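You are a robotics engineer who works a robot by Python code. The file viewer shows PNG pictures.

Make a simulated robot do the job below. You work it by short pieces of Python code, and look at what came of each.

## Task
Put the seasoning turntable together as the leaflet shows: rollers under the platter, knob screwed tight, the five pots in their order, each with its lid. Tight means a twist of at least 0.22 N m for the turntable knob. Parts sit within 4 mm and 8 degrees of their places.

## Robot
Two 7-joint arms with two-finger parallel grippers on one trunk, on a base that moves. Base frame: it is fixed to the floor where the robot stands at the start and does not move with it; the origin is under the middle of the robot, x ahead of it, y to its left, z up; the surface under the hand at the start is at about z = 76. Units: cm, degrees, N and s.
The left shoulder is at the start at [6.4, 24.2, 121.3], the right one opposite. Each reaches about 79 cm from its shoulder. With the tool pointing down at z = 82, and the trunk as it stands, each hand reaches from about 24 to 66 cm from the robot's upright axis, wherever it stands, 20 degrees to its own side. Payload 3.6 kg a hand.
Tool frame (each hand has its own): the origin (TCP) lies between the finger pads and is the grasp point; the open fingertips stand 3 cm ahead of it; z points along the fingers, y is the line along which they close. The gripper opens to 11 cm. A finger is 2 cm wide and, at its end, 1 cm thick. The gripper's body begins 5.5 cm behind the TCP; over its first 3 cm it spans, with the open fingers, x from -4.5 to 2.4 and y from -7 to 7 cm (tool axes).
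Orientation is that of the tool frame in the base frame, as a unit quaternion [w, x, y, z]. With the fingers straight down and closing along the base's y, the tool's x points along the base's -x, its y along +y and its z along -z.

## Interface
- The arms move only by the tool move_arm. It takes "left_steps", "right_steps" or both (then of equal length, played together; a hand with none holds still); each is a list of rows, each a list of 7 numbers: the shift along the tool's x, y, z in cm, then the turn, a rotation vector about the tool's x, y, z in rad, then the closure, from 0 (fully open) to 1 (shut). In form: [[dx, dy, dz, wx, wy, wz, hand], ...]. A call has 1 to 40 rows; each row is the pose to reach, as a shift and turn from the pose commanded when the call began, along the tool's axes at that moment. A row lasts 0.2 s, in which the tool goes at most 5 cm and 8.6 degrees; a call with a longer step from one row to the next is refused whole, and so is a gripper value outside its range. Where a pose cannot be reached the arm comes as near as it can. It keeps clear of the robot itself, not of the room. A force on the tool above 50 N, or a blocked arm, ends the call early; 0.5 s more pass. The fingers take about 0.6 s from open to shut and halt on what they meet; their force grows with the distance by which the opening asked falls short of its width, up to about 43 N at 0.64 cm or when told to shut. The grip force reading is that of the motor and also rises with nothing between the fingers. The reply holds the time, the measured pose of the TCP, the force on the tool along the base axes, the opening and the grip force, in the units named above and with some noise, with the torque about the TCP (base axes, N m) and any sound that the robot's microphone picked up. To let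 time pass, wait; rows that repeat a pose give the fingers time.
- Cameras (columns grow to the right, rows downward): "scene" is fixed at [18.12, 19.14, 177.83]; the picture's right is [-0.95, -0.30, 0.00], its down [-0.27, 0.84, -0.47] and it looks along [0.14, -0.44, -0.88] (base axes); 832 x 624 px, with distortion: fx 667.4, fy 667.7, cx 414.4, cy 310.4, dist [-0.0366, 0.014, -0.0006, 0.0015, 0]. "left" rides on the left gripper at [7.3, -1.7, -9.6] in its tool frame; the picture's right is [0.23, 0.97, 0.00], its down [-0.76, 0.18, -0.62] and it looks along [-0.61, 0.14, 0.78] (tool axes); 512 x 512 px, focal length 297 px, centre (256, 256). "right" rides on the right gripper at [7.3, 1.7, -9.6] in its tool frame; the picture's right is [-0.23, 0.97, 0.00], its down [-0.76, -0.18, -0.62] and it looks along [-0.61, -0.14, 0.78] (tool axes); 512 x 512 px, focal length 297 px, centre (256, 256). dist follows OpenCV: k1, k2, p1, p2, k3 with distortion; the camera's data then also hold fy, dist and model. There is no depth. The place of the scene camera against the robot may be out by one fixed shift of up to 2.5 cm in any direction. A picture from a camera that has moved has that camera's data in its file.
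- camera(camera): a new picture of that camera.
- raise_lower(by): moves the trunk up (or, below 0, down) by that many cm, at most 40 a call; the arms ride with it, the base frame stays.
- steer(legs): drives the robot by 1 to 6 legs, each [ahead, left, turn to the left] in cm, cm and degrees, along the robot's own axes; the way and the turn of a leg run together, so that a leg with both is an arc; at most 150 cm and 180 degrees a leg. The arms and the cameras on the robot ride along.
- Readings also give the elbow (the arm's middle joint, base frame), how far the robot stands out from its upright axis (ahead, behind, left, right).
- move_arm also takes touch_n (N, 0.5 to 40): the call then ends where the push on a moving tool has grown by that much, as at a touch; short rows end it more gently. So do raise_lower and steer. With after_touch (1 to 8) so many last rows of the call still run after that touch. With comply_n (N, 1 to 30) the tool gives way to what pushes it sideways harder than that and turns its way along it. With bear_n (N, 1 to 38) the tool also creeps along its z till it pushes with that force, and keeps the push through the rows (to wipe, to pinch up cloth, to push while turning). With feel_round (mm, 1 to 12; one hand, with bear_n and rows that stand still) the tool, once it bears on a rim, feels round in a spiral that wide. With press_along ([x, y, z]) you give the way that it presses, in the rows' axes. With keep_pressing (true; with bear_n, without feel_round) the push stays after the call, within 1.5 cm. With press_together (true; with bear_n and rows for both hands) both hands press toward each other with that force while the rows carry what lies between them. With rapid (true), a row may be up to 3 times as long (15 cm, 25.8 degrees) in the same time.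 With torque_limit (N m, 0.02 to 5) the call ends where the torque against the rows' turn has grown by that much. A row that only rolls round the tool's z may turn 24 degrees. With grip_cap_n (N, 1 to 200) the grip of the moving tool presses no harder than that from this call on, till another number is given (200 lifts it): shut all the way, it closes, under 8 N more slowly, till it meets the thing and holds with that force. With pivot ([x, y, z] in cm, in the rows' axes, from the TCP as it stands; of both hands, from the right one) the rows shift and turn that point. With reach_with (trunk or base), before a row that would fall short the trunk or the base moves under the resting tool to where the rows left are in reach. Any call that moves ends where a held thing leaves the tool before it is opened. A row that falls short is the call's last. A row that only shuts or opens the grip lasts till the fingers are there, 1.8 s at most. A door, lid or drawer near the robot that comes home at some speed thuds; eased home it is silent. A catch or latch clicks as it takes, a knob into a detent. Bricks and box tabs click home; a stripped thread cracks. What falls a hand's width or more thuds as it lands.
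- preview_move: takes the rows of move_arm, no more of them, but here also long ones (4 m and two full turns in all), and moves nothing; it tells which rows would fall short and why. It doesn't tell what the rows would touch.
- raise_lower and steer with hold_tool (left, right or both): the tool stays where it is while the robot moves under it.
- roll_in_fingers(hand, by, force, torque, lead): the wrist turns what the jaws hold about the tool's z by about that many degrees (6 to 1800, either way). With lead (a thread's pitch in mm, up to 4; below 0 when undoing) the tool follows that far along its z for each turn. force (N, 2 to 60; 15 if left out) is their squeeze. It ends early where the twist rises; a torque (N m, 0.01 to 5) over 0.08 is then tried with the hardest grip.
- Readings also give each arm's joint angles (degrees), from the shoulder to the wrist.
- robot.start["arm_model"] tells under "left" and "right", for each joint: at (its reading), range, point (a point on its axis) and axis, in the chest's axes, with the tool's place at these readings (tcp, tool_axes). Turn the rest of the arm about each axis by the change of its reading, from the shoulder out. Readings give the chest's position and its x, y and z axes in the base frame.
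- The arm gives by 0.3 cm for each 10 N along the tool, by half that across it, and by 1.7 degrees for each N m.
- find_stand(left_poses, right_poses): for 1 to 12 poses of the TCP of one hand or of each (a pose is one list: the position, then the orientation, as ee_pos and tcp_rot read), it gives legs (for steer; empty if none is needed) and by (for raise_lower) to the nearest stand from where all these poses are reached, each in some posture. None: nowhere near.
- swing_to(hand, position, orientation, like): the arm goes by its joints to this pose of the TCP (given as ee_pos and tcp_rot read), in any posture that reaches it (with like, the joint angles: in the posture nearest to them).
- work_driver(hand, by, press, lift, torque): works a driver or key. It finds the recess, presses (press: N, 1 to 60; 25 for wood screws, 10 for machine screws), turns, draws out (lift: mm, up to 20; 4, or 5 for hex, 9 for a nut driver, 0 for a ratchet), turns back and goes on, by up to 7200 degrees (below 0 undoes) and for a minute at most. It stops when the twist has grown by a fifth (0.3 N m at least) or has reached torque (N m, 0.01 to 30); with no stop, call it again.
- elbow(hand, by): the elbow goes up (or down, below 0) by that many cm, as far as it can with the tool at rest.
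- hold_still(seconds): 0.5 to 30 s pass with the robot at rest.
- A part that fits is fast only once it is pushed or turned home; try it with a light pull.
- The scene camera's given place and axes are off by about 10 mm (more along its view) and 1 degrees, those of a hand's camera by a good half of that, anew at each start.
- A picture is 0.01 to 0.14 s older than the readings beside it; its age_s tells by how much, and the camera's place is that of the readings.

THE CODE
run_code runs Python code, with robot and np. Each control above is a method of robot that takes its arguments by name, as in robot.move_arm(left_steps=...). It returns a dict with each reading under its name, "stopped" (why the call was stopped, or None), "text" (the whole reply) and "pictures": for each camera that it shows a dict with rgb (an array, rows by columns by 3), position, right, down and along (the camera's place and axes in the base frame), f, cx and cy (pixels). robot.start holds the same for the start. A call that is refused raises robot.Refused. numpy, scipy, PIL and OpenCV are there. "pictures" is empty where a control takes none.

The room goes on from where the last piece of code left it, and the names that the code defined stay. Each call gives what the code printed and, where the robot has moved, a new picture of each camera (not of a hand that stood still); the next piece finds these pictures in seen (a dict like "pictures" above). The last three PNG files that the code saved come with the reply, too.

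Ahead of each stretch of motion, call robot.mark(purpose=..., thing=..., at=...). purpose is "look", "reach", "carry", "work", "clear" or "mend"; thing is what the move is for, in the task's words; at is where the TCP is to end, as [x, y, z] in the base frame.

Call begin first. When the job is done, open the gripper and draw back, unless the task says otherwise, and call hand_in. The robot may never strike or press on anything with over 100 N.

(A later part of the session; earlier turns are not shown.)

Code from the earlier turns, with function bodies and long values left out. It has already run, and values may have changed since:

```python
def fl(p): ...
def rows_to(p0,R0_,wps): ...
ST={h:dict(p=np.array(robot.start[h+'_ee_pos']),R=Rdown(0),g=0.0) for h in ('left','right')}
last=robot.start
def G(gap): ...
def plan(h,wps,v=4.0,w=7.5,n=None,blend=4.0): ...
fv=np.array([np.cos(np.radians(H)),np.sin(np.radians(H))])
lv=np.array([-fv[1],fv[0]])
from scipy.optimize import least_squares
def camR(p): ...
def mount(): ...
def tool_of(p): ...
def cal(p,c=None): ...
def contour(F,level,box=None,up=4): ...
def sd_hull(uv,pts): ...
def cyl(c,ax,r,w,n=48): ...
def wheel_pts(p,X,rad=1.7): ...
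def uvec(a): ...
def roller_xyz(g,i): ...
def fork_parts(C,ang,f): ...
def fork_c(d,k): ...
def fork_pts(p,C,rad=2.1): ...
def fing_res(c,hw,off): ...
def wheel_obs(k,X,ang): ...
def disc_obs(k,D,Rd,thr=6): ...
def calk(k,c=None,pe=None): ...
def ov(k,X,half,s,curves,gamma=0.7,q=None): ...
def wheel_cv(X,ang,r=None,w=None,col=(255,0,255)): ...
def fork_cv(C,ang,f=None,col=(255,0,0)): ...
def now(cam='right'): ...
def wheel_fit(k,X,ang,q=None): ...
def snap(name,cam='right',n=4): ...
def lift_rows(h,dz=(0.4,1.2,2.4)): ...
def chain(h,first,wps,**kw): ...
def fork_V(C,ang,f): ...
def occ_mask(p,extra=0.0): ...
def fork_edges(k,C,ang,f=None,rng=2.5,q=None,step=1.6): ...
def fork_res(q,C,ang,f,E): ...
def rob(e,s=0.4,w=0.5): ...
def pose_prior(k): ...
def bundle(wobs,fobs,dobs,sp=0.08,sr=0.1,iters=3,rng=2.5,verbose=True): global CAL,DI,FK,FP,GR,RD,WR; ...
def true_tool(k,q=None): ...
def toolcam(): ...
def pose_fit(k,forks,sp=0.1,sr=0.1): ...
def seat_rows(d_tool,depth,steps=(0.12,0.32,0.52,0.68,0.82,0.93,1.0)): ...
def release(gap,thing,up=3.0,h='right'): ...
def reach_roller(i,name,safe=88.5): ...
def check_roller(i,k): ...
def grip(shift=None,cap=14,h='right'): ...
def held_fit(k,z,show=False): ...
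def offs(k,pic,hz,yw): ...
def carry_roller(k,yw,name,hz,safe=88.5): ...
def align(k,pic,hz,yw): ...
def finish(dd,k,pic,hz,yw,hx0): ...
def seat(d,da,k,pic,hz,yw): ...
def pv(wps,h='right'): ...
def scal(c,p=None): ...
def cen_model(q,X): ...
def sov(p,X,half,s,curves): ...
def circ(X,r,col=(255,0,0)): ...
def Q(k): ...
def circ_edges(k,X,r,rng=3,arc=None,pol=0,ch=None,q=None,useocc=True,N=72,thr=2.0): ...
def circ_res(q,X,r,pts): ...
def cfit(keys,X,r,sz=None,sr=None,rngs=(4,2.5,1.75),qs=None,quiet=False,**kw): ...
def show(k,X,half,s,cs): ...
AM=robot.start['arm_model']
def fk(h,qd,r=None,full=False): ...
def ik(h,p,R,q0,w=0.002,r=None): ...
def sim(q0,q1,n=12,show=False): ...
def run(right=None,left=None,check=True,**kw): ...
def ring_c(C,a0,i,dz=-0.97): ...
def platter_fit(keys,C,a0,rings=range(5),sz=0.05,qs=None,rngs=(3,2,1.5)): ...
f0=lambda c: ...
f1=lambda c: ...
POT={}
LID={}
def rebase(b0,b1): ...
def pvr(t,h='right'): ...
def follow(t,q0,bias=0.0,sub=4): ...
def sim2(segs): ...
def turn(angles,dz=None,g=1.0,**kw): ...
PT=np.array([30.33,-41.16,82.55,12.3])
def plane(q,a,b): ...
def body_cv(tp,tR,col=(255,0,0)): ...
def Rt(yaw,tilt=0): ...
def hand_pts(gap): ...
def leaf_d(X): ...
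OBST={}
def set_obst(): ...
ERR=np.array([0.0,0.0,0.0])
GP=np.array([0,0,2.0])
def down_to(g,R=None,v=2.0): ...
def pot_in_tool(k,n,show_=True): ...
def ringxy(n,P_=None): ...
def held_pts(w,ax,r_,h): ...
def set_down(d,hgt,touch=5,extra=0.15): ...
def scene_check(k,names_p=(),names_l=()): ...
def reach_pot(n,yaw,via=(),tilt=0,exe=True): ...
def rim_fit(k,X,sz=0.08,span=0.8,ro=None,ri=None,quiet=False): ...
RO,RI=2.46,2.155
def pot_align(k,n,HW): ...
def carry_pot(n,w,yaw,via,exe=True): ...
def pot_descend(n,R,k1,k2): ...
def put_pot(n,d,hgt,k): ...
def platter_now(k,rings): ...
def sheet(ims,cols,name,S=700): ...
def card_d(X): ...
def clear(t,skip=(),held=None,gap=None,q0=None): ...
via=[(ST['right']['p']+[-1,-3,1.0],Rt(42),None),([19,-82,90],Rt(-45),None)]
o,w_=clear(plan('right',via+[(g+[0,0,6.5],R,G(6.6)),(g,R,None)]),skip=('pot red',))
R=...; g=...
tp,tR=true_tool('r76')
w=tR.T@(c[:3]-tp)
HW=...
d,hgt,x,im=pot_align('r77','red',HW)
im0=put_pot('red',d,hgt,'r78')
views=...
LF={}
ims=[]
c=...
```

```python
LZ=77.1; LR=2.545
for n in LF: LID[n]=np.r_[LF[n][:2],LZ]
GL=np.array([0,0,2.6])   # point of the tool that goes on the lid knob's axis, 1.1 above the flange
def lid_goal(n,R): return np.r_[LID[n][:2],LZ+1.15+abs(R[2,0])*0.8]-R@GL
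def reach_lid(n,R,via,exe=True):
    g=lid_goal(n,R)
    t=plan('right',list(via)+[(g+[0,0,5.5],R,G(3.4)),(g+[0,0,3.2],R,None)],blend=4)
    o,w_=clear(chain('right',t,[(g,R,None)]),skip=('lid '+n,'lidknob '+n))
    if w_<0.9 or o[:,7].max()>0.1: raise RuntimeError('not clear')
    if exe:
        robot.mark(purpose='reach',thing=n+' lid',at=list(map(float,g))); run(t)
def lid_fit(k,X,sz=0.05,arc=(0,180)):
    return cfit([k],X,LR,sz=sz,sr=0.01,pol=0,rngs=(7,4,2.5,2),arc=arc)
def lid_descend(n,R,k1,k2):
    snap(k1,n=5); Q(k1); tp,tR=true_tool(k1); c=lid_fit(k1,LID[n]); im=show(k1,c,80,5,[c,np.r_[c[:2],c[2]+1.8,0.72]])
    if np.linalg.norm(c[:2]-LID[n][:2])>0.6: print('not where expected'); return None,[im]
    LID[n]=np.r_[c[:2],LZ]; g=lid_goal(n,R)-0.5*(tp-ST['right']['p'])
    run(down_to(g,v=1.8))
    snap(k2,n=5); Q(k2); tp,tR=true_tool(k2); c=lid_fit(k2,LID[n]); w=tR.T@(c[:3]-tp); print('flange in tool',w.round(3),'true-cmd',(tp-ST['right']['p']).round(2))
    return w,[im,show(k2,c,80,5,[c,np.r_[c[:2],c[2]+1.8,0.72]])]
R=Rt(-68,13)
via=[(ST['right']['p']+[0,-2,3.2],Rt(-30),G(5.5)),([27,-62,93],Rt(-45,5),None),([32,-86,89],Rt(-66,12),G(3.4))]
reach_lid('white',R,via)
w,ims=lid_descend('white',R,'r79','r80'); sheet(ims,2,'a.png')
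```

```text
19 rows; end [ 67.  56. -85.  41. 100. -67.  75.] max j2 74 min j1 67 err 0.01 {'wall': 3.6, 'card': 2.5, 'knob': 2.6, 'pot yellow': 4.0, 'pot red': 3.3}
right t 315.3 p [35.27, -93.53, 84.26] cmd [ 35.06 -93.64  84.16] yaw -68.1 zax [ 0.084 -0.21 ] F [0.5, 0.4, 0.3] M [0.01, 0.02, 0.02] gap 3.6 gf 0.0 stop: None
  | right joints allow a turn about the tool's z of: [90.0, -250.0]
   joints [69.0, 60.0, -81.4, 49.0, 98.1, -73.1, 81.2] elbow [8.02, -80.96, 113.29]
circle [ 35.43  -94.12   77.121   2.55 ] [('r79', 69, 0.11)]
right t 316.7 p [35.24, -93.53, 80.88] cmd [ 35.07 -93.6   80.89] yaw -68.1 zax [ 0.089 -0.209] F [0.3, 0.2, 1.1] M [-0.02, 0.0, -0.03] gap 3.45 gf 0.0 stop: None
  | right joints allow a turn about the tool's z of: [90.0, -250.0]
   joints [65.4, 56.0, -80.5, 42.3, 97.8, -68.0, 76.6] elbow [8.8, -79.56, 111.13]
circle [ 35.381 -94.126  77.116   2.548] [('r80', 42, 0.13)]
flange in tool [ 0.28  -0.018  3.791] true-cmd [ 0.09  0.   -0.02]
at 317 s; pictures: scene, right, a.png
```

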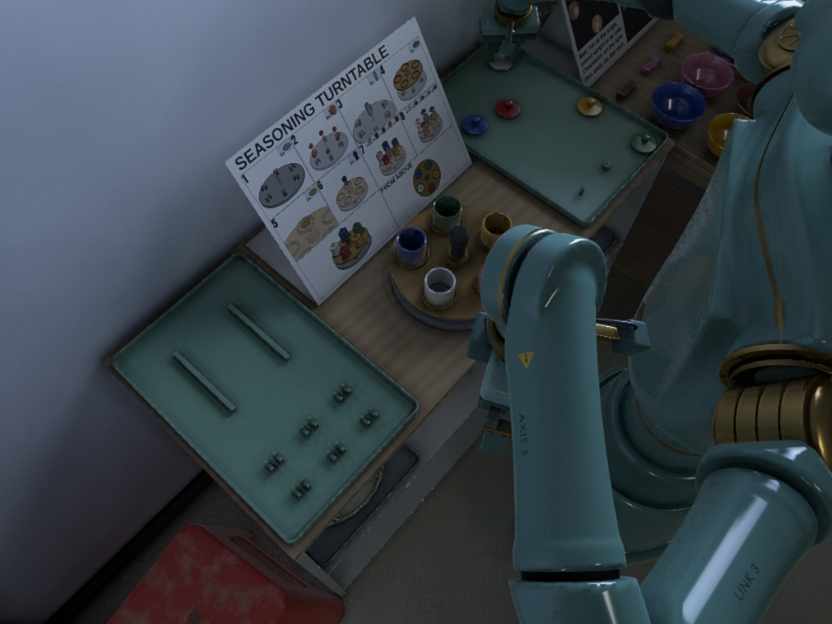

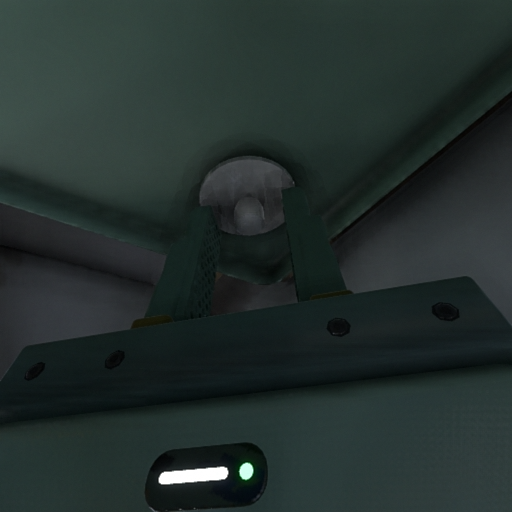

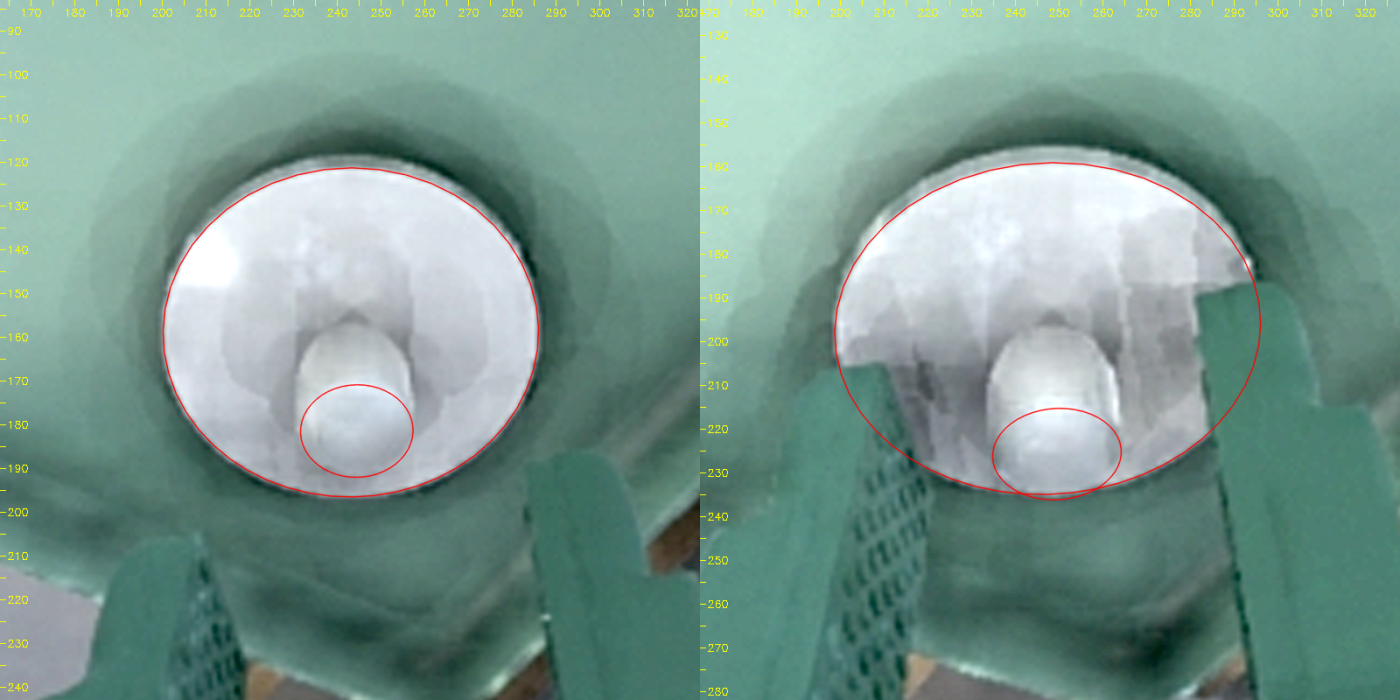

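```python
RIMZ=85.75
def carry_lid(n,w,R0_,Rp,via):
    HW=np.array([w[0],0,w[2]]); AX=R0_.T@[0,0,-1.]; g=np.r_[ringxy(n),RIMZ+1.75]-Rp@HW-ERR; p0=ST['right']['p']
    t=chain('right',lift_rows('right',(0.4,1.3,2.8)),via(p0,g)+[(g+[0,0,1.3],Rp,None)],blend=4); t+=[(g+[0,0,z],t[-1][1],t[-1][2]) for z in (0.45,0.1,0)]
    o,w_=clear(t[2:],skip=('lid '+n,'lidknob '+n),held=held_pts(HW,AX,2.55,0.8),gap=1.5)
    if w_<0.8 or o[-1,0]<0 or o[:,7].max()>0.1: raise RuntimeError('path not clear')
    robot.mark(purpose='carry',thing=n+' lid',at=list(map(float,g-[0,0,1.5]))); run(t)
    return HW
def lid_align(k,n,HW):
    snap(k,n=5); Q(k); tp,tR=true_tool(k); L0_=tp+tR@HW
    c=cfit([k],L0_,LR,sz=0.02,sr=0.005,pol=0,rngs=(2.5,2),arc=(0,180)); w=tR.T@(c[:3]-tp)
    X=np.r_[ringxy(n),RIMZ]; q=Q(k); x=X.copy(); circ_edges(k,x,RO)
    for rng in (4,2.5,1.75):
        E=[]
        for r_,pol in ((RO,-1),(RI,1)):
            pts=circ_edges(k,x,r_,rng=rng,pol=pol,arc=(0,85),N=144)
            if len(pts): pts=pts[circ_res(q,c[:3]-[0,0,0.25],LR,pts)>2.0] if len(pts)>1 else pts[:0]
            if len(pts)>4: E.append((r_,pts))
        f=lambda x:np.concatenate([circ_res(q,x,r_,pts) for r_,pts in E])
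        x=least_squares(lambda x:np.r_[rob(f(x)),(x[2]-X[2])/0.02,(x[:2]-X[:2])/0.3],x).x
    d=(tp+tR@(0.5*(w+HW)))[:2]-x[:2]; hgt=c[2]-0.25-x[2]
    print('flange in tool',w.round(3),'pot',x.round(2),[len(e[1]) for e in E],'lid-pot',d.round(3),'gap %.2f'%hgt,'true-cmd',(tp-ST['right']['p']).round(2))
    return d,hgt,show(k,c+[0,0,-0.7,0],80,5,[c,np.r_[x,RO],np.r_[x,RI]])
r=grip(cap=15)
HW=carry_lid('white',w,R,Rt(0,13),lambda p0,g:[(p0+[-1.5,3,6],Rt(-65,13),None),([31,-56,95.5],Rt(-25,13),None),(g+[0,-3,5],Rt(0,13),None)])
d,hgt,im=lid_align('r81','white',HW); sheet([im],1,'a.png',800)
```

```text
right t 318.6 p [35.19, -93.47, 80.99] cmd [ 35.07 -93.6   80.89] yaw -67.9 zax [ 0.088 -0.208] F [1.8, 0.7, 1.5] M [-0.04, -0.09, 0.01] gap 1.35 gf 12.4 stop: None
  | right joints allow a turn about the tool's z of: [90.0, -250.0]
   joints [65.4, 56.1, -80.4, 42.5, 97.7, -68.3, 76.8] elbow [8.8, -79.56, 111.13]
22 rows; end [  78.   17.  -90.  102.   92. -106.  119.] max j2 71 min j1 68 err 0.00 {'wall': 3.6, 'card': 2.5, 'knob': 2.5, 'pot white': 0.9}
right t 323.7 p [30.56, -33.22, 91.16] cmd [ 30.62 -33.41  91.26] yaw 0.1 zax [0.227 0.   ] F [-0.3, -0.7, -1.0] M [0.04, 0.01, 0.01] gap 1.38 gf 12.7 stop: None
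  | right joints allow a turn about the tool's z of: [50.0, -290.0]
   joints [80.7, 16.8, -92.4, 102.4, 92.2, -103.4, 119.2] elbow [21.25, -61.41, 112.09]
circle [ 31.183 -33.279  87.417   2.544] [('r81', 35, 0.3)]
flange in tool [ 0.291 -0.011  3.793] pot [ 31.12 -33.21  85.75] [56, 32] lid-pot [ 0.073 -0.065] gap 1.42 true-cmd [-0.01  0.13 -0.08]
at 324 s; pictures: scene, right, a.png
```

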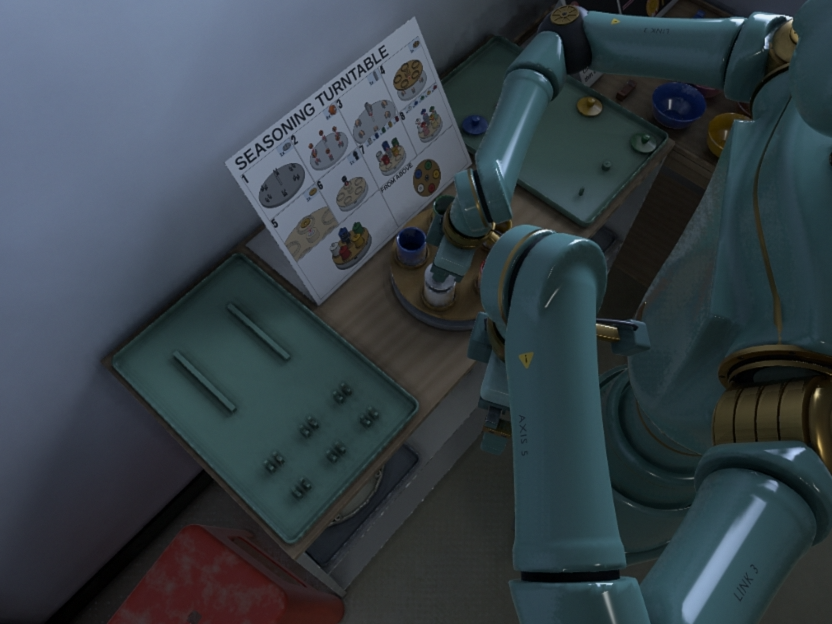

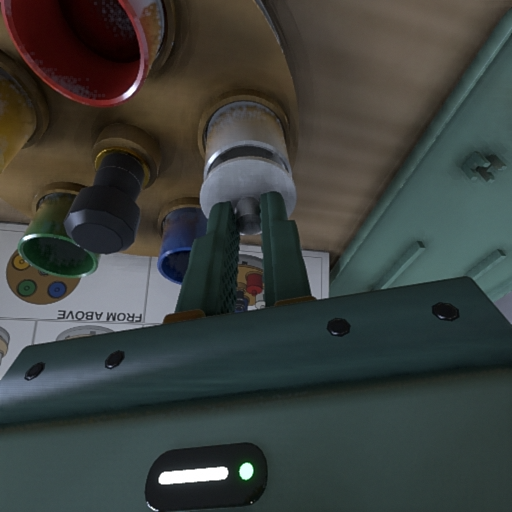

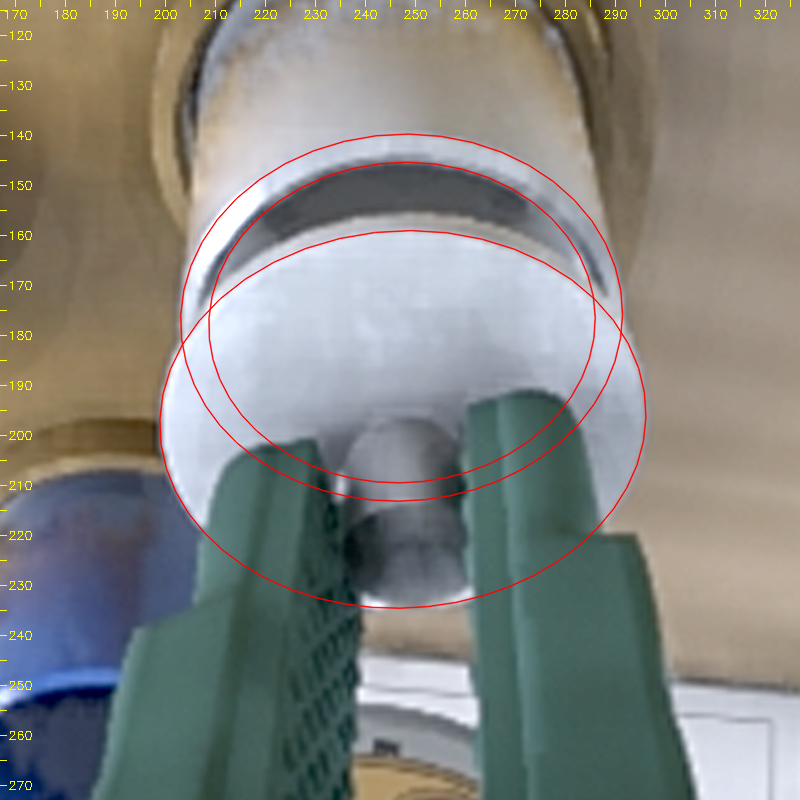

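```python
z0=ST['right']['p'][2]; r=set_down(0.8*d,hgt,touch=7,extra=0.4); print('sank %.2f of %.2f'%(z0-ST['right']['p'][2],hgt))
p=snap('r82',n=4); Q('r82'); tp,tR=true_tool('r82'); c=cfit(['r82'],tp+tR@HW,LR,sz=0.02,sr=0.005,pol=0,rngs=(2.5,2)); sheet([show('r82',c+[0,0,-0.7,0],80,5,[c])],1,'a.png',800)
```

```text
right t 325.7 p [30.58, -33.28, 89.63] cmd [ 30.56 -33.36  89.44] yaw 0.1 zax [0.227 0.   ] F [-0.5, 1.5, 3.7] M [0.08, 0.02, 0.01] gap 1.39 gf 12.6 stop: None
  | right joints allow a turn about the tool's z of: [50.0, -290.0]
   joints [78.8, 16.8, -92.9, 101.3, 89.5, -101.8, 118.0] elbow [21.14, -61.81, 111.13]
sank 1.82 of 1.42
circle [ 31.176 -33.329  85.888   2.544] [('r82', 38, 0.22)]
at 326 s; pictures: scene, right, a.png
```

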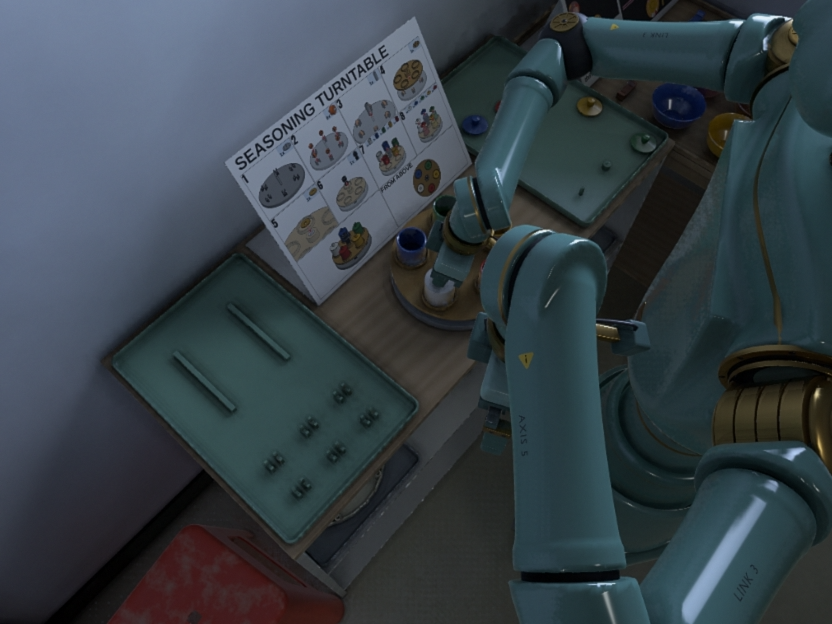

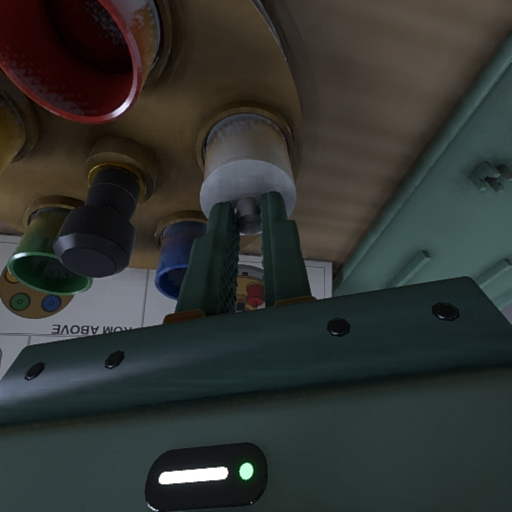

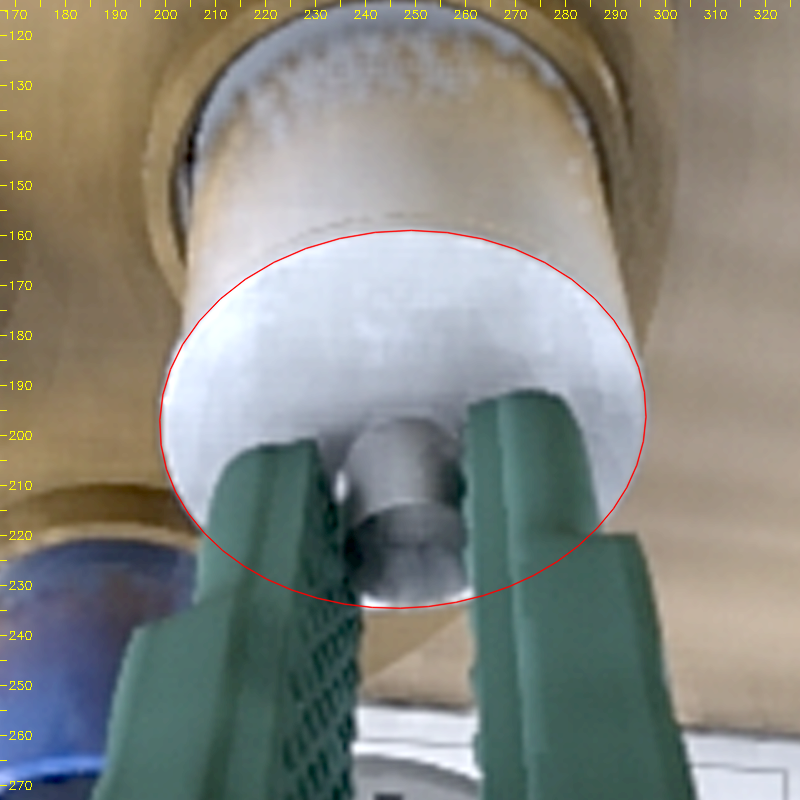

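```python
def let_lid(n,k):
    release(3.2,n+' lid',up=3.5); snap(k,n=4); Q(k); c=cfit([k],np.r_[ringxy(n),85.95],LR,sz=0.3,sr=0.005,pol=0,rngs=(4,2.5,2)); LID[n]=c[:3].copy()
    print('lid-ring',(c[:2]-ringxy(n)).round(2),'z %.2f'%c[2]); return show(k,c+[0,0,-0.7,0],80,5,[c])
im0=let_lid('white','r83')
R=Rt(55,10)
via=[(ST['right']['p']+[0,-2,1.5],Rt(3,13),None),([31,-64,93],Rt(45,10),None)]
reach_lid('blue',R,via)
w,ims=lid_descend('blue',R,'r84','r85'); sheet([im0]+ims,3,'a.png',560)
```

```text
right t 327.1 p [30.56, -33.35, 92.94] cmd [ 30.56 -33.36  92.94] yaw 0.1 zax [0.227 0.   ] F [0.4, -0.1, -0.2] M [-0.02, -0.01, -0.01] gap 3.19 gf 0.0 stop: None
  | right joints allow a turn about the tool's z of: [50.0, -290.0]
   joints [83.0, 17.2, -91.9, 103.7, 95.1, -104.6, 120.3] elbow [21.82, -61.98, 113.69]
circle [ 31.209 -33.372  85.881   2.545] [('r83', 70, 0.13)]
lid-ring [0.01 0.04] z 85.88
15 rows; end [ 61.  59. -75.  72. 106. -72. -26.] max j2 68 min j1 61 err 0.00 {'leaflet': 3.0, 'knob': 2.0, 'lidknob white': 2.8}
right t 330.3 p [35.82, -75.34, 84.28] cmd [ 35.66 -75.31  84.15] yaw 54.9 zax [0.105 0.14 ] F [-0.2, -0.4, -0.1] M [0.03, 0.01, 0.02] gap 3.58 gf 0.0 stop: None
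  | right joints allow a turn about the tool's z of: [200.0, -150.0]
   joints [63.3, 61.8, -74.1, 76.0, 106.7, -76.6, -22.4] elbow [6.53, -81.74, 111.81]
circle [ 35.996 -74.89   77.103   2.546] [('r84', 68, 0.3)]
right t 331.7 p [35.76, -75.31, 80.87] cmd [ 35.63 -75.25  80.9 ] yaw 55.0 zax [0.1  0.14] F [0.2, 0.2, -0.2] M [-0.03, -0.02, -0.01] gap 3.33 gf 0.0 stop: None
  | right joints allow a turn about the tool's z of: [200.0, -140.0]
   joints [60.1, 58.9, -74.1, 71.6, 104.8, -72.5, -25.8] elbow [6.84, -80.77, 110.51]
circle [ 35.876 -74.959  77.116   2.548] [('r85', 44, 0.39)]
flange in tool [0.298 0.07  3.745] true-cmd [ 0.09 -0.04 -0.05]
at 332 s; pictures: scene, right, a.png
```

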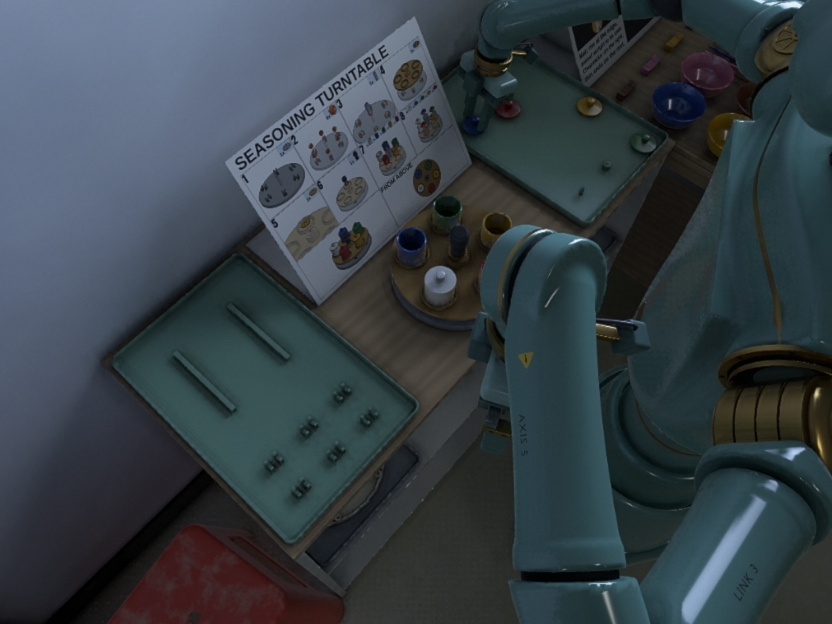

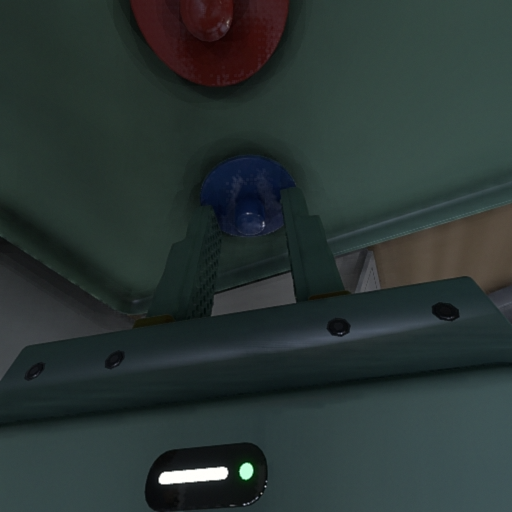

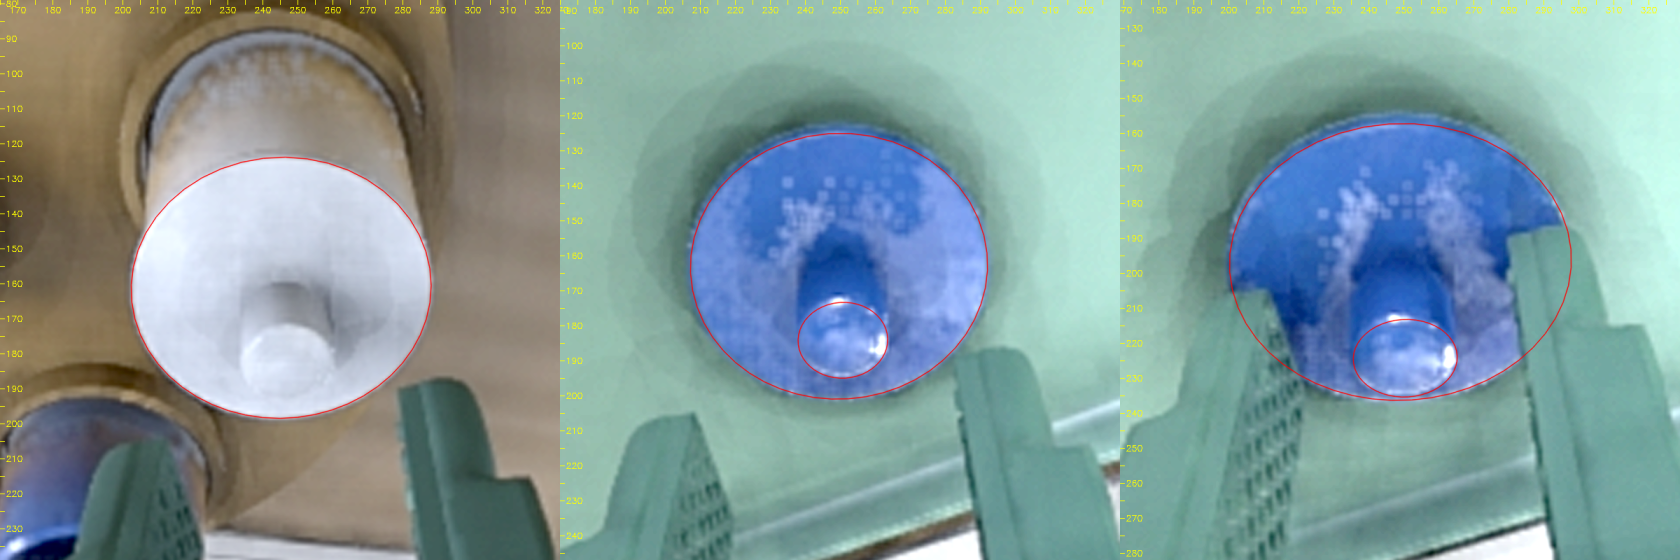

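```python
RIMZ=85.7
def put_lid(n,d,hgt,k):
    z0=ST['right']['p'][2]; r=set_down(0.8*d,hgt,touch=7,extra=0.4); sank=z0-r['right_ee_pos'][2]; print('sank %.2f of %.2f'%(sank,hgt))
    if sank<hgt-0.25: raise RuntimeError('stopped high')
    return let_lid(n,k)
r=grip(cap=15)
HW=carry_lid('blue',w,R,Rt(45,10),lambda p0,g:[(p0+[-2,1,7],None,None),([35,-56,92.5],Rt(48,10),None),(g+[-0.3,-2.5,3],Rt(45,10),None)])
d,hgt,im=lid_align('r86','blue',HW); ims=[im]
if np.linalg.norm(d)<0.3: ims.append(put_lid('blue',d,hgt,'r87'))
sheet(ims,2,'a.png')
```

```text
right t 333.7 p [35.77, -75.34, 80.91] cmd [ 35.63 -75.25  80.9 ] yaw 54.9 zax [0.103 0.143] F [-0.8, 0.1, 1.7] M [0.07, 0.04, 0.01] gap 1.42 gf 12.7 stop: None
  | right joints allow a turn about the tool's z of: [200.0, -140.0]
   joints [60.0, 59.0, -73.9, 71.5, 105.0, -72.5, -26.1] elbow [6.84, -80.77, 110.51]
16 rows; end [ 78.  26. -84.  90.  98. -94.  46.] max j2 67 min j1 62 err 0.00 {'leaflet': 1.2, 'knob': 3.3, 'pot blue': 0.9, 'pot green': 2.7, 'lid red': 3.3, 'lid white': 3.9}
right t 337.5 p [37.79, -39.87, 91.23] cmd [ 37.72 -39.84  91.19] yaw 45.1 zax [0.124 0.127] F [0.0, 1.0, -1.6] M [0.03, -0.02, 0.02] gap 1.42 gf 12.6 stop: None
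  | right joints allow a turn about the tool's z of: [130.0, -220.0]
   joints [77.5, 25.7, -83.0, 89.8, 97.4, -93.8, 46.2] elbow [19.92, -66.52, 111.69]
circle [ 38.016 -39.551  87.439   2.544] [('r86', 35, 0.35)]
flange in tool [0.294 0.008 3.749] pot [ 37.93 -39.75  85.7 ] [28, 49] lid-pot [0.09  0.197] gap 1.49 true-cmd [ 0.04  0.02 -0.01]
right t 339.4 p [37.64, -40.0, 89.68] cmd [ 37.65 -40.    89.3 ] yaw 45.1 zax [0.127 0.126] F [0.2, 0.2, 6.2] M [-0.07, -0.03, -0.02] gap 1.42 gf 12.8 stop: None
  | right joints allow a turn about the tool's z of: [130.0, -210.0]
   joints [75.6, 25.8, -83.2, 88.9, 95.0, -91.9, 44.7] elbow [19.32, -66.39, 110.85]
sank 1.51 of 1.49
right t 341.7 p [37.56, -40.1, 92.87] cmd [ 37.65 -40.    92.8 ] yaw 45.1 zax [0.127 0.126] F [-0.1, 0.0, 0.6] M [-0.01, -0.02, -0.01] gap 3.21 gf 0.0 stop: None
  | right joints allow a turn about the tool's z of: [130.0, -220.0]
   joints [79.3, 26.8, -82.7, 91.7, 99.7, -95.6, 47.7] elbow [19.9, -66.96, 112.86]
circle [ 37.854 -39.785  85.756   2.545] [('r87', 67, 0.18)]
lid-ring [-0.12 -0.2 ] z 85.76
at 342 s; pictures: scene, right, a.png
```

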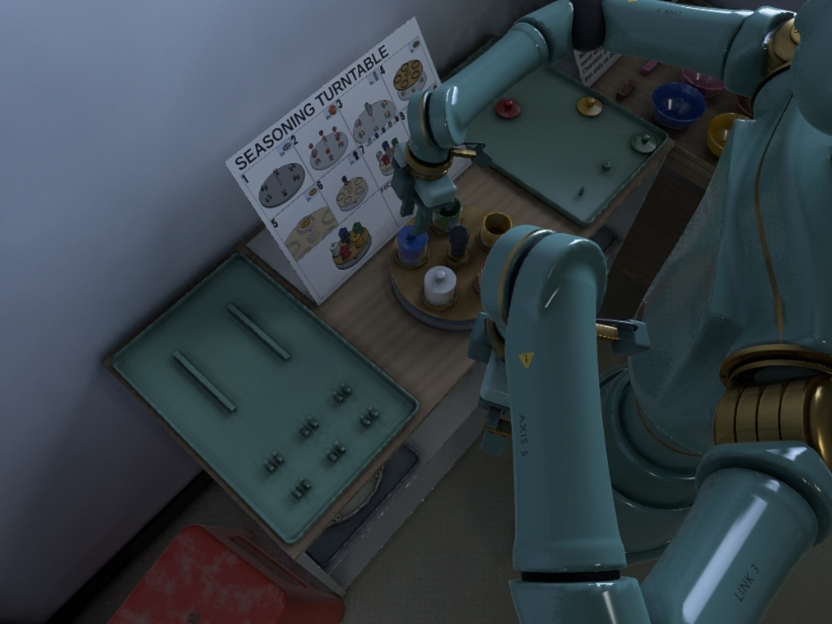

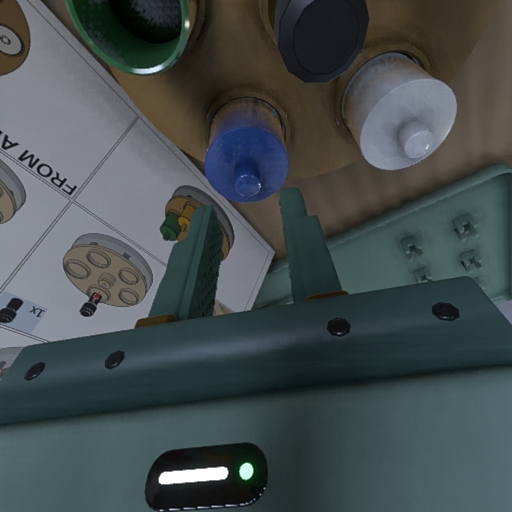

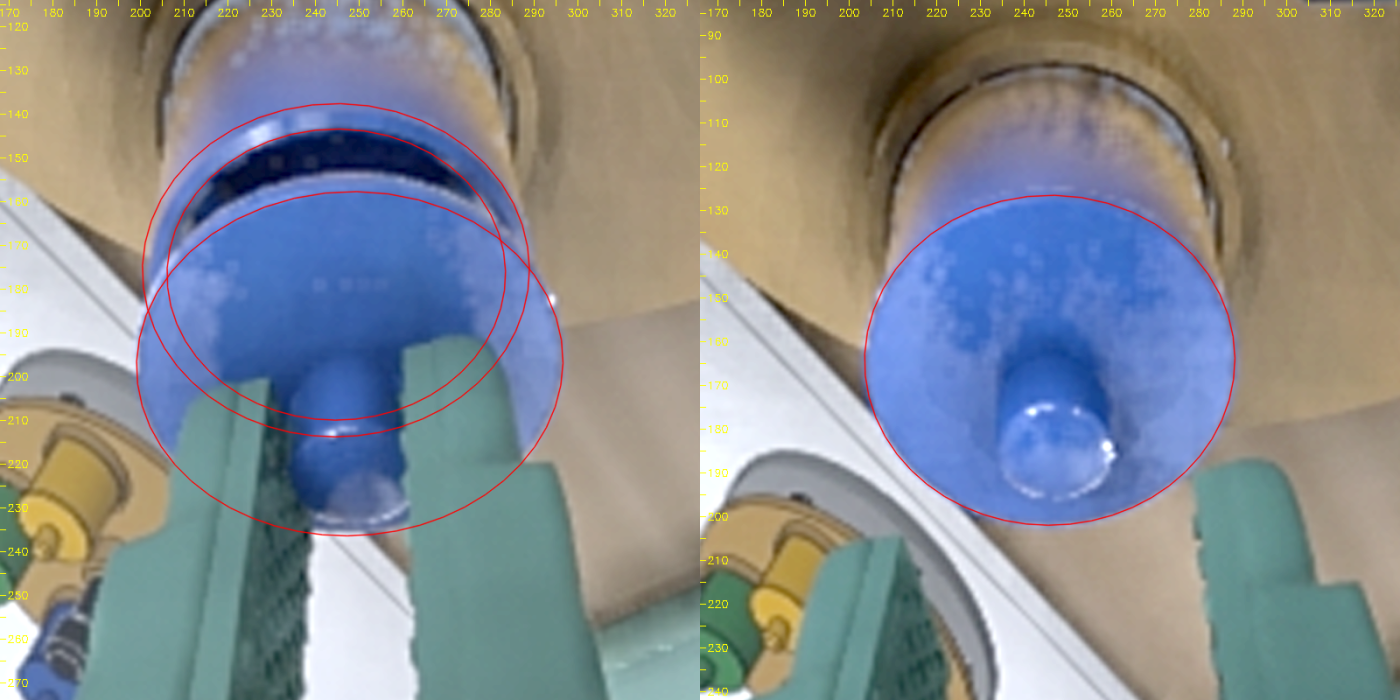

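```python
p=snap('s15','scene')
from PIL import Image
Image.fromarray(np.clip(p['rgb'],0,255).astype(np.uint8)).resize((1248,936),Image.LANCZOS).save('a.png')
print(last['text'])
```

```text
time_s: 341.7
left_ee_pos: [17.08, -6.18, 118.05]
left_tcp_rot: [-0.001, 0.002, 1.0, 0.0]
left_contact_force: [-0.6, -0.1, 0.8]
left_moment: [0.03, -0.04, -0.01]
left_finger_gap: 11.0
left_grip_force: 0.0
left_joint angles: [134.9, 63.8, -96.1, 133.0, 163.8, -122.6, 113.2]
left_elbow: [5.53, 19.94, 131.06]
right_ee_pos: [37.56, -40.1, 92.87]
right_tcp_rot: [0.083, -0.382, 0.92, 0.034]
right_contact_force: [-0.1, 0.0, 0.6]
right_moment: [-0.01, -0.02, -0.01]
right_finger_gap: 3.21
right_grip_force: 0.0
right_joint angles: [79.3, 26.8, -82.7, 91.7, 99.7, -95.6, 47.7]
right_elbow: [19.9, -66.96, 112.86]
right joints allow a turn about the tool's z of: [130.0, -220.0]
trunk travel left (down, up): [-32.8, 43.5]
robot x, y, heading: [-14.57, -31.27, -0.2]
stands out: [56.8, 32.4, 57.2, 42.3]
chest position: [-9.76, -31.19, 121.46]
chest axes: [[0.9923, -0.0063, -0.1235], [0.0063, 1.0, -0.0001], [0.1235, -0.0007, 0.9923]]
at 342 s; pictures: a.png
```

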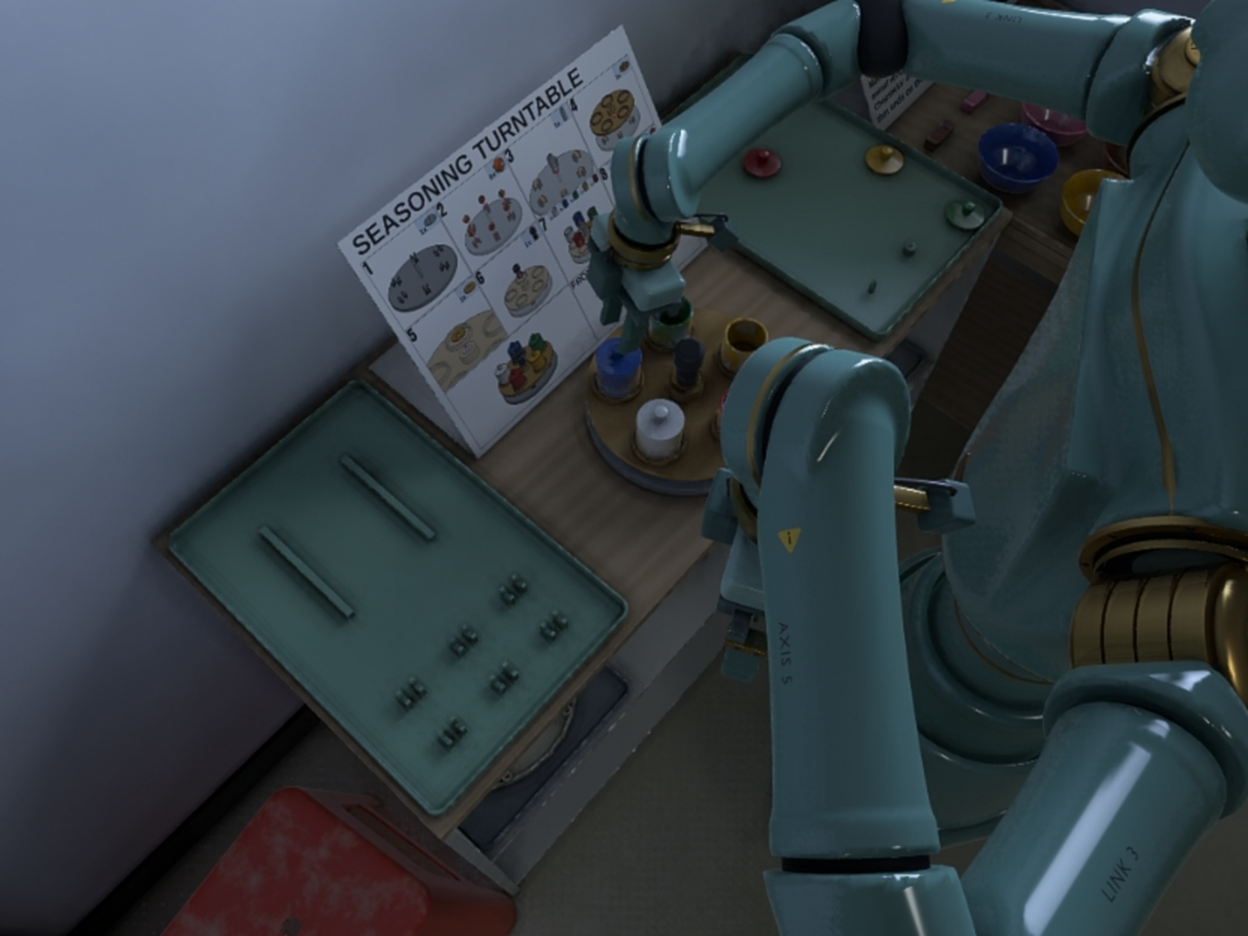

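```python
n='green'
print(GL,LZ,LR,ERR)
p0=ST['right']['p']
for yaw in (-24,-35,-45):
  R=Rt(yaw,0)
  for via in ([(p0+[-2,-4,2.0],Rt(38,8),None),([22,-60,94],Rt(5,3),None),([6,-77,88],R,None)],):
    try:
        print(yaw); reach_lid(n,R,via,exe=False)
    except Exception as e: print(e)
print(fl(LID[n][:2]))
```

```text
[0.  0.  2.6] 77.1 2.545 [0. 0. 0.]
-24
18 rows; end [  69.  106. -118.  121.   74.  -47.   62.] max j2 114 min j1 69 err 0.00 {'knob': 3.1, 'lidknob blue': 2.8}
-35
18 rows; end [  69.  106. -118.  121.   74.  -47.   73.] max j2 114 min j1 69 err 0.00 {'knob': 3.1, 'lidknob blue': 2.8}
-45
19 rows; end [  69.  106. -118.  121.   74.  -47.   83.] max j2 114 min j1 69 err 0.00 {'knob': 3.0, 'lidknob blue': 2.8}
[ 35.4 -72.5]
at 342 s; pictures: none, as the robot has not moved
```

```python
print(np.array(AM['right']['range']))
R=Rt(-24,0); g=lid_goal(n,R)
for via in ([(p0+[-2,-4,2.0],Rt(38,8),None),([22,-60,94],Rt(5,3),None),([6,-77,88],R,None)],
            [(p0+[-1,-4,2.0],Rt(38,8),None),([27,-55,93.5],Rt(15,3),None),([10,-73,86],R,None)],):
    t=plan('right',list(via)+[(g+[0,0,5.5],R,G(3.4)),(g+[0,0,3.2],R,None)],blend=4)
    o,w_=clear(chain('right',t,[(g,R,None)]),skip=('lid '+n,'lidknob '+n)); print(o.round(0))
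    print(robot.preview_move(right_steps=rows_to(ST['right']['p'],ST['right']['R'],t))['text'])
```

```text
[[ -66.  170.]
 [ -23.  147.]
 [-147.  147.]
 [   2.  144.]
 [-164.  164.]
 [-164.  164.]
 [-172.  172.]]
18 rows; end [  69.  106. -118.  121.   74.  -47.   62.] max j2 114 min j1 69 err 0.00 {'knob': 3.1, 'lidknob blue': 2.8}
[[  81.   30.  -83.   95.  102.  -97.   52.    0.]
 [  82.   36.  -84.  102.  104.  -99.   60.    0.]
 [  82.   42.  -86.  109.  105.  -99.   67.    0.]
 [  82.   48.  -87.  115.  105.  -99.   73.    0.]
 [  82.   55.  -87.  121.  104.  -99.   78.    0.]
 [  81.   61.  -88.  126.  104.  -99.   83.    0.]
 [  80.   68.  -89.  130.  103.  -98.   86.    0.]
 [  78.   75.  -89.  133.  101.  -95.   86.    0.]
 [  76.   83.  -90.  136.   98.  -90.   85.    0.]
 [  74.   90.  -92.  137.   94.  -85.   83.    0.]
 [  72.   96.  -95.  137.   91.  -80.   80.    0.]
 [  71.  103.  -98.  136.   88.  -74.   76.    0.]
 [  70.  108. -101.  134.   86.  -68.   72.    0.]
 [  69.  112. -105.  131.   85.  -62.   66.    0.]
 [  69.  114. -109.  127.   83.  -56.   58.    0.]
 [  69.  111. -112.  125.   80.  -53.   59.    0.]
 [  69.  109. -115.  123.   77.  -50.   61.    0.]
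 [  69.  106. -118.  121.   74.  -47.   62.    0.]]
every row is in reach
18 rows; end [  63.  105. -113.  121.   73.  -45.   63.] max j2 113 min j1 63 err 0.00 {'knob': 3.5, 'lidknob blue': 2.9}
[[  81.   30.  -83.   94.  102.  -97.   52.    0.]
 [  82.   35.  -84.  100.  105.  -99.   59.    0.]
 [  82.   41.  -86.  107.  105. -100.   66.    0.]
 [  82.   47.  -87.  113.  105. -100.   72.    0.]
 [  82.   53.  -88.  118.  105.  -99.   78.    0.]
 [  80.   60.  -89.  123.  103.  -98.   82.    0.]
 [  78.   66.  -89.  127.  100.  -95.   84.    0.]
 [  75.   73.  -90.  130.   97.  -92.   86.    0.]
 [  72.   80.  -92.  132.   93.  -87.   86.    0.]
 [  70.   86.  -93.  133.   89.  -82.   86.    0.]
 [  67.   92.  -96.  133.   86.  -75.   85.    0.]
 [  66.   98.  -98.  132.   83.  -69.   84.    0.]
 [  65.  104. -101.  131.   82.  -63.   76.    0.]
 [  64.  110. -103.  130.   82.  -58.   67.    0.]
 [  63.  113. -106.  127.   82.  -53.   59.    0.]
 [  63.  110. -108.  125.   79.  -50.   60.    0.]
 [  63.  108. -111.  123.   76.  -48.   61.    0.]
 [  63.  105. -113.  121.   73.  -45.   63.    0.]]
every row is in reach
at 342 s; pictures: scene
```

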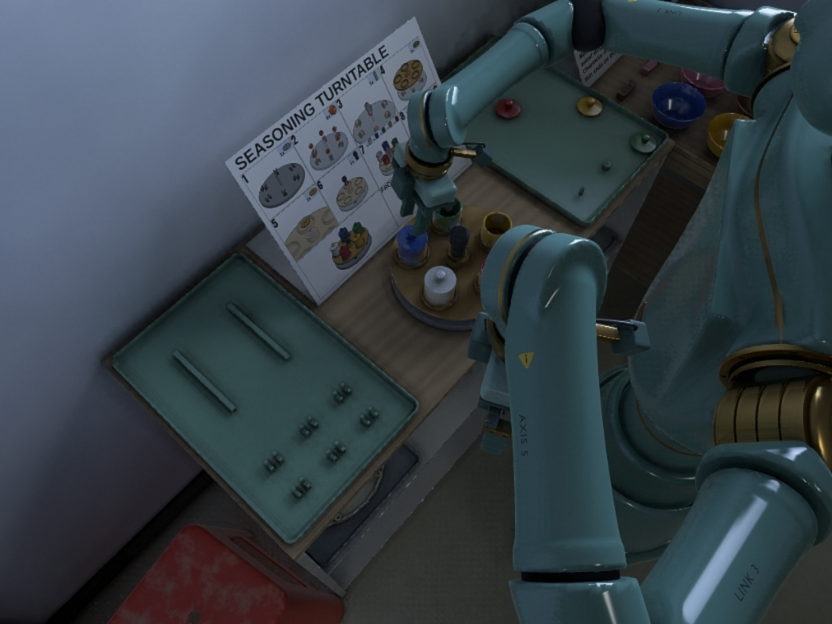

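```python
via=[(p0+[-1,-4,2.0],Rt(38,8),None),([27,-55,93.5],Rt(15,3),None),([10,-73,86.5],R,None)]
reach_lid(n,R,via); w,ims=lid_descend(n,R,'r88','r89'); sheet(ims,2,'a.png')
```

```text
18 rows; end [  64.  105. -114.  121.   73.  -45.   63.] max j2 113 min j1 64 err 0.00 {'knob': 3.5, 'lidknob blue': 2.9}
right t 345.7 p [2.8, -80.69, 83.94] cmd [  2.87 -80.61  84.05] yaw -23.9 zax [0.005 0.005] F [-0.6, 1.2, -0.6] M [0.04, 0.01, 0.0] gap 3.55 gf 0.0 stop: None
  | right joints allow a turn about the tool's z of: [110.0, -230.0]
   joints [59.4, 110.1, -105.9, 125.1, 78.4, -47.6, 59.9] elbow [-14.71, -85.5, 125.35]
circle [  2.856 -80.582  77.102   2.546] [('r88', 55, 0.28)]
right t 347.0 p [2.94, -80.49, 80.66] cmd [  2.89 -80.54  80.9 ] yaw -24.0 zax [0.003 0.005] F [0.3, -0.2, 0.3] M [0.01, 0.0, -0.02] gap 3.45 gf 0.0 stop: None
  | right joints allow a turn about the tool's z of: [110.0, -240.0]
   joints [58.4, 104.5, -109.7, 120.7, 72.5, -42.9, 63.3] elbow [-12.68, -86.31, 123.72]
circle [  2.817 -80.502  77.117   2.549] [('r89', 41, 0.68)]
flange in tool [0.095 0.078 3.643] true-cmd [-0.04 -0.09 -0.14]
at 347 s; pictures: scene, right, a.png
```

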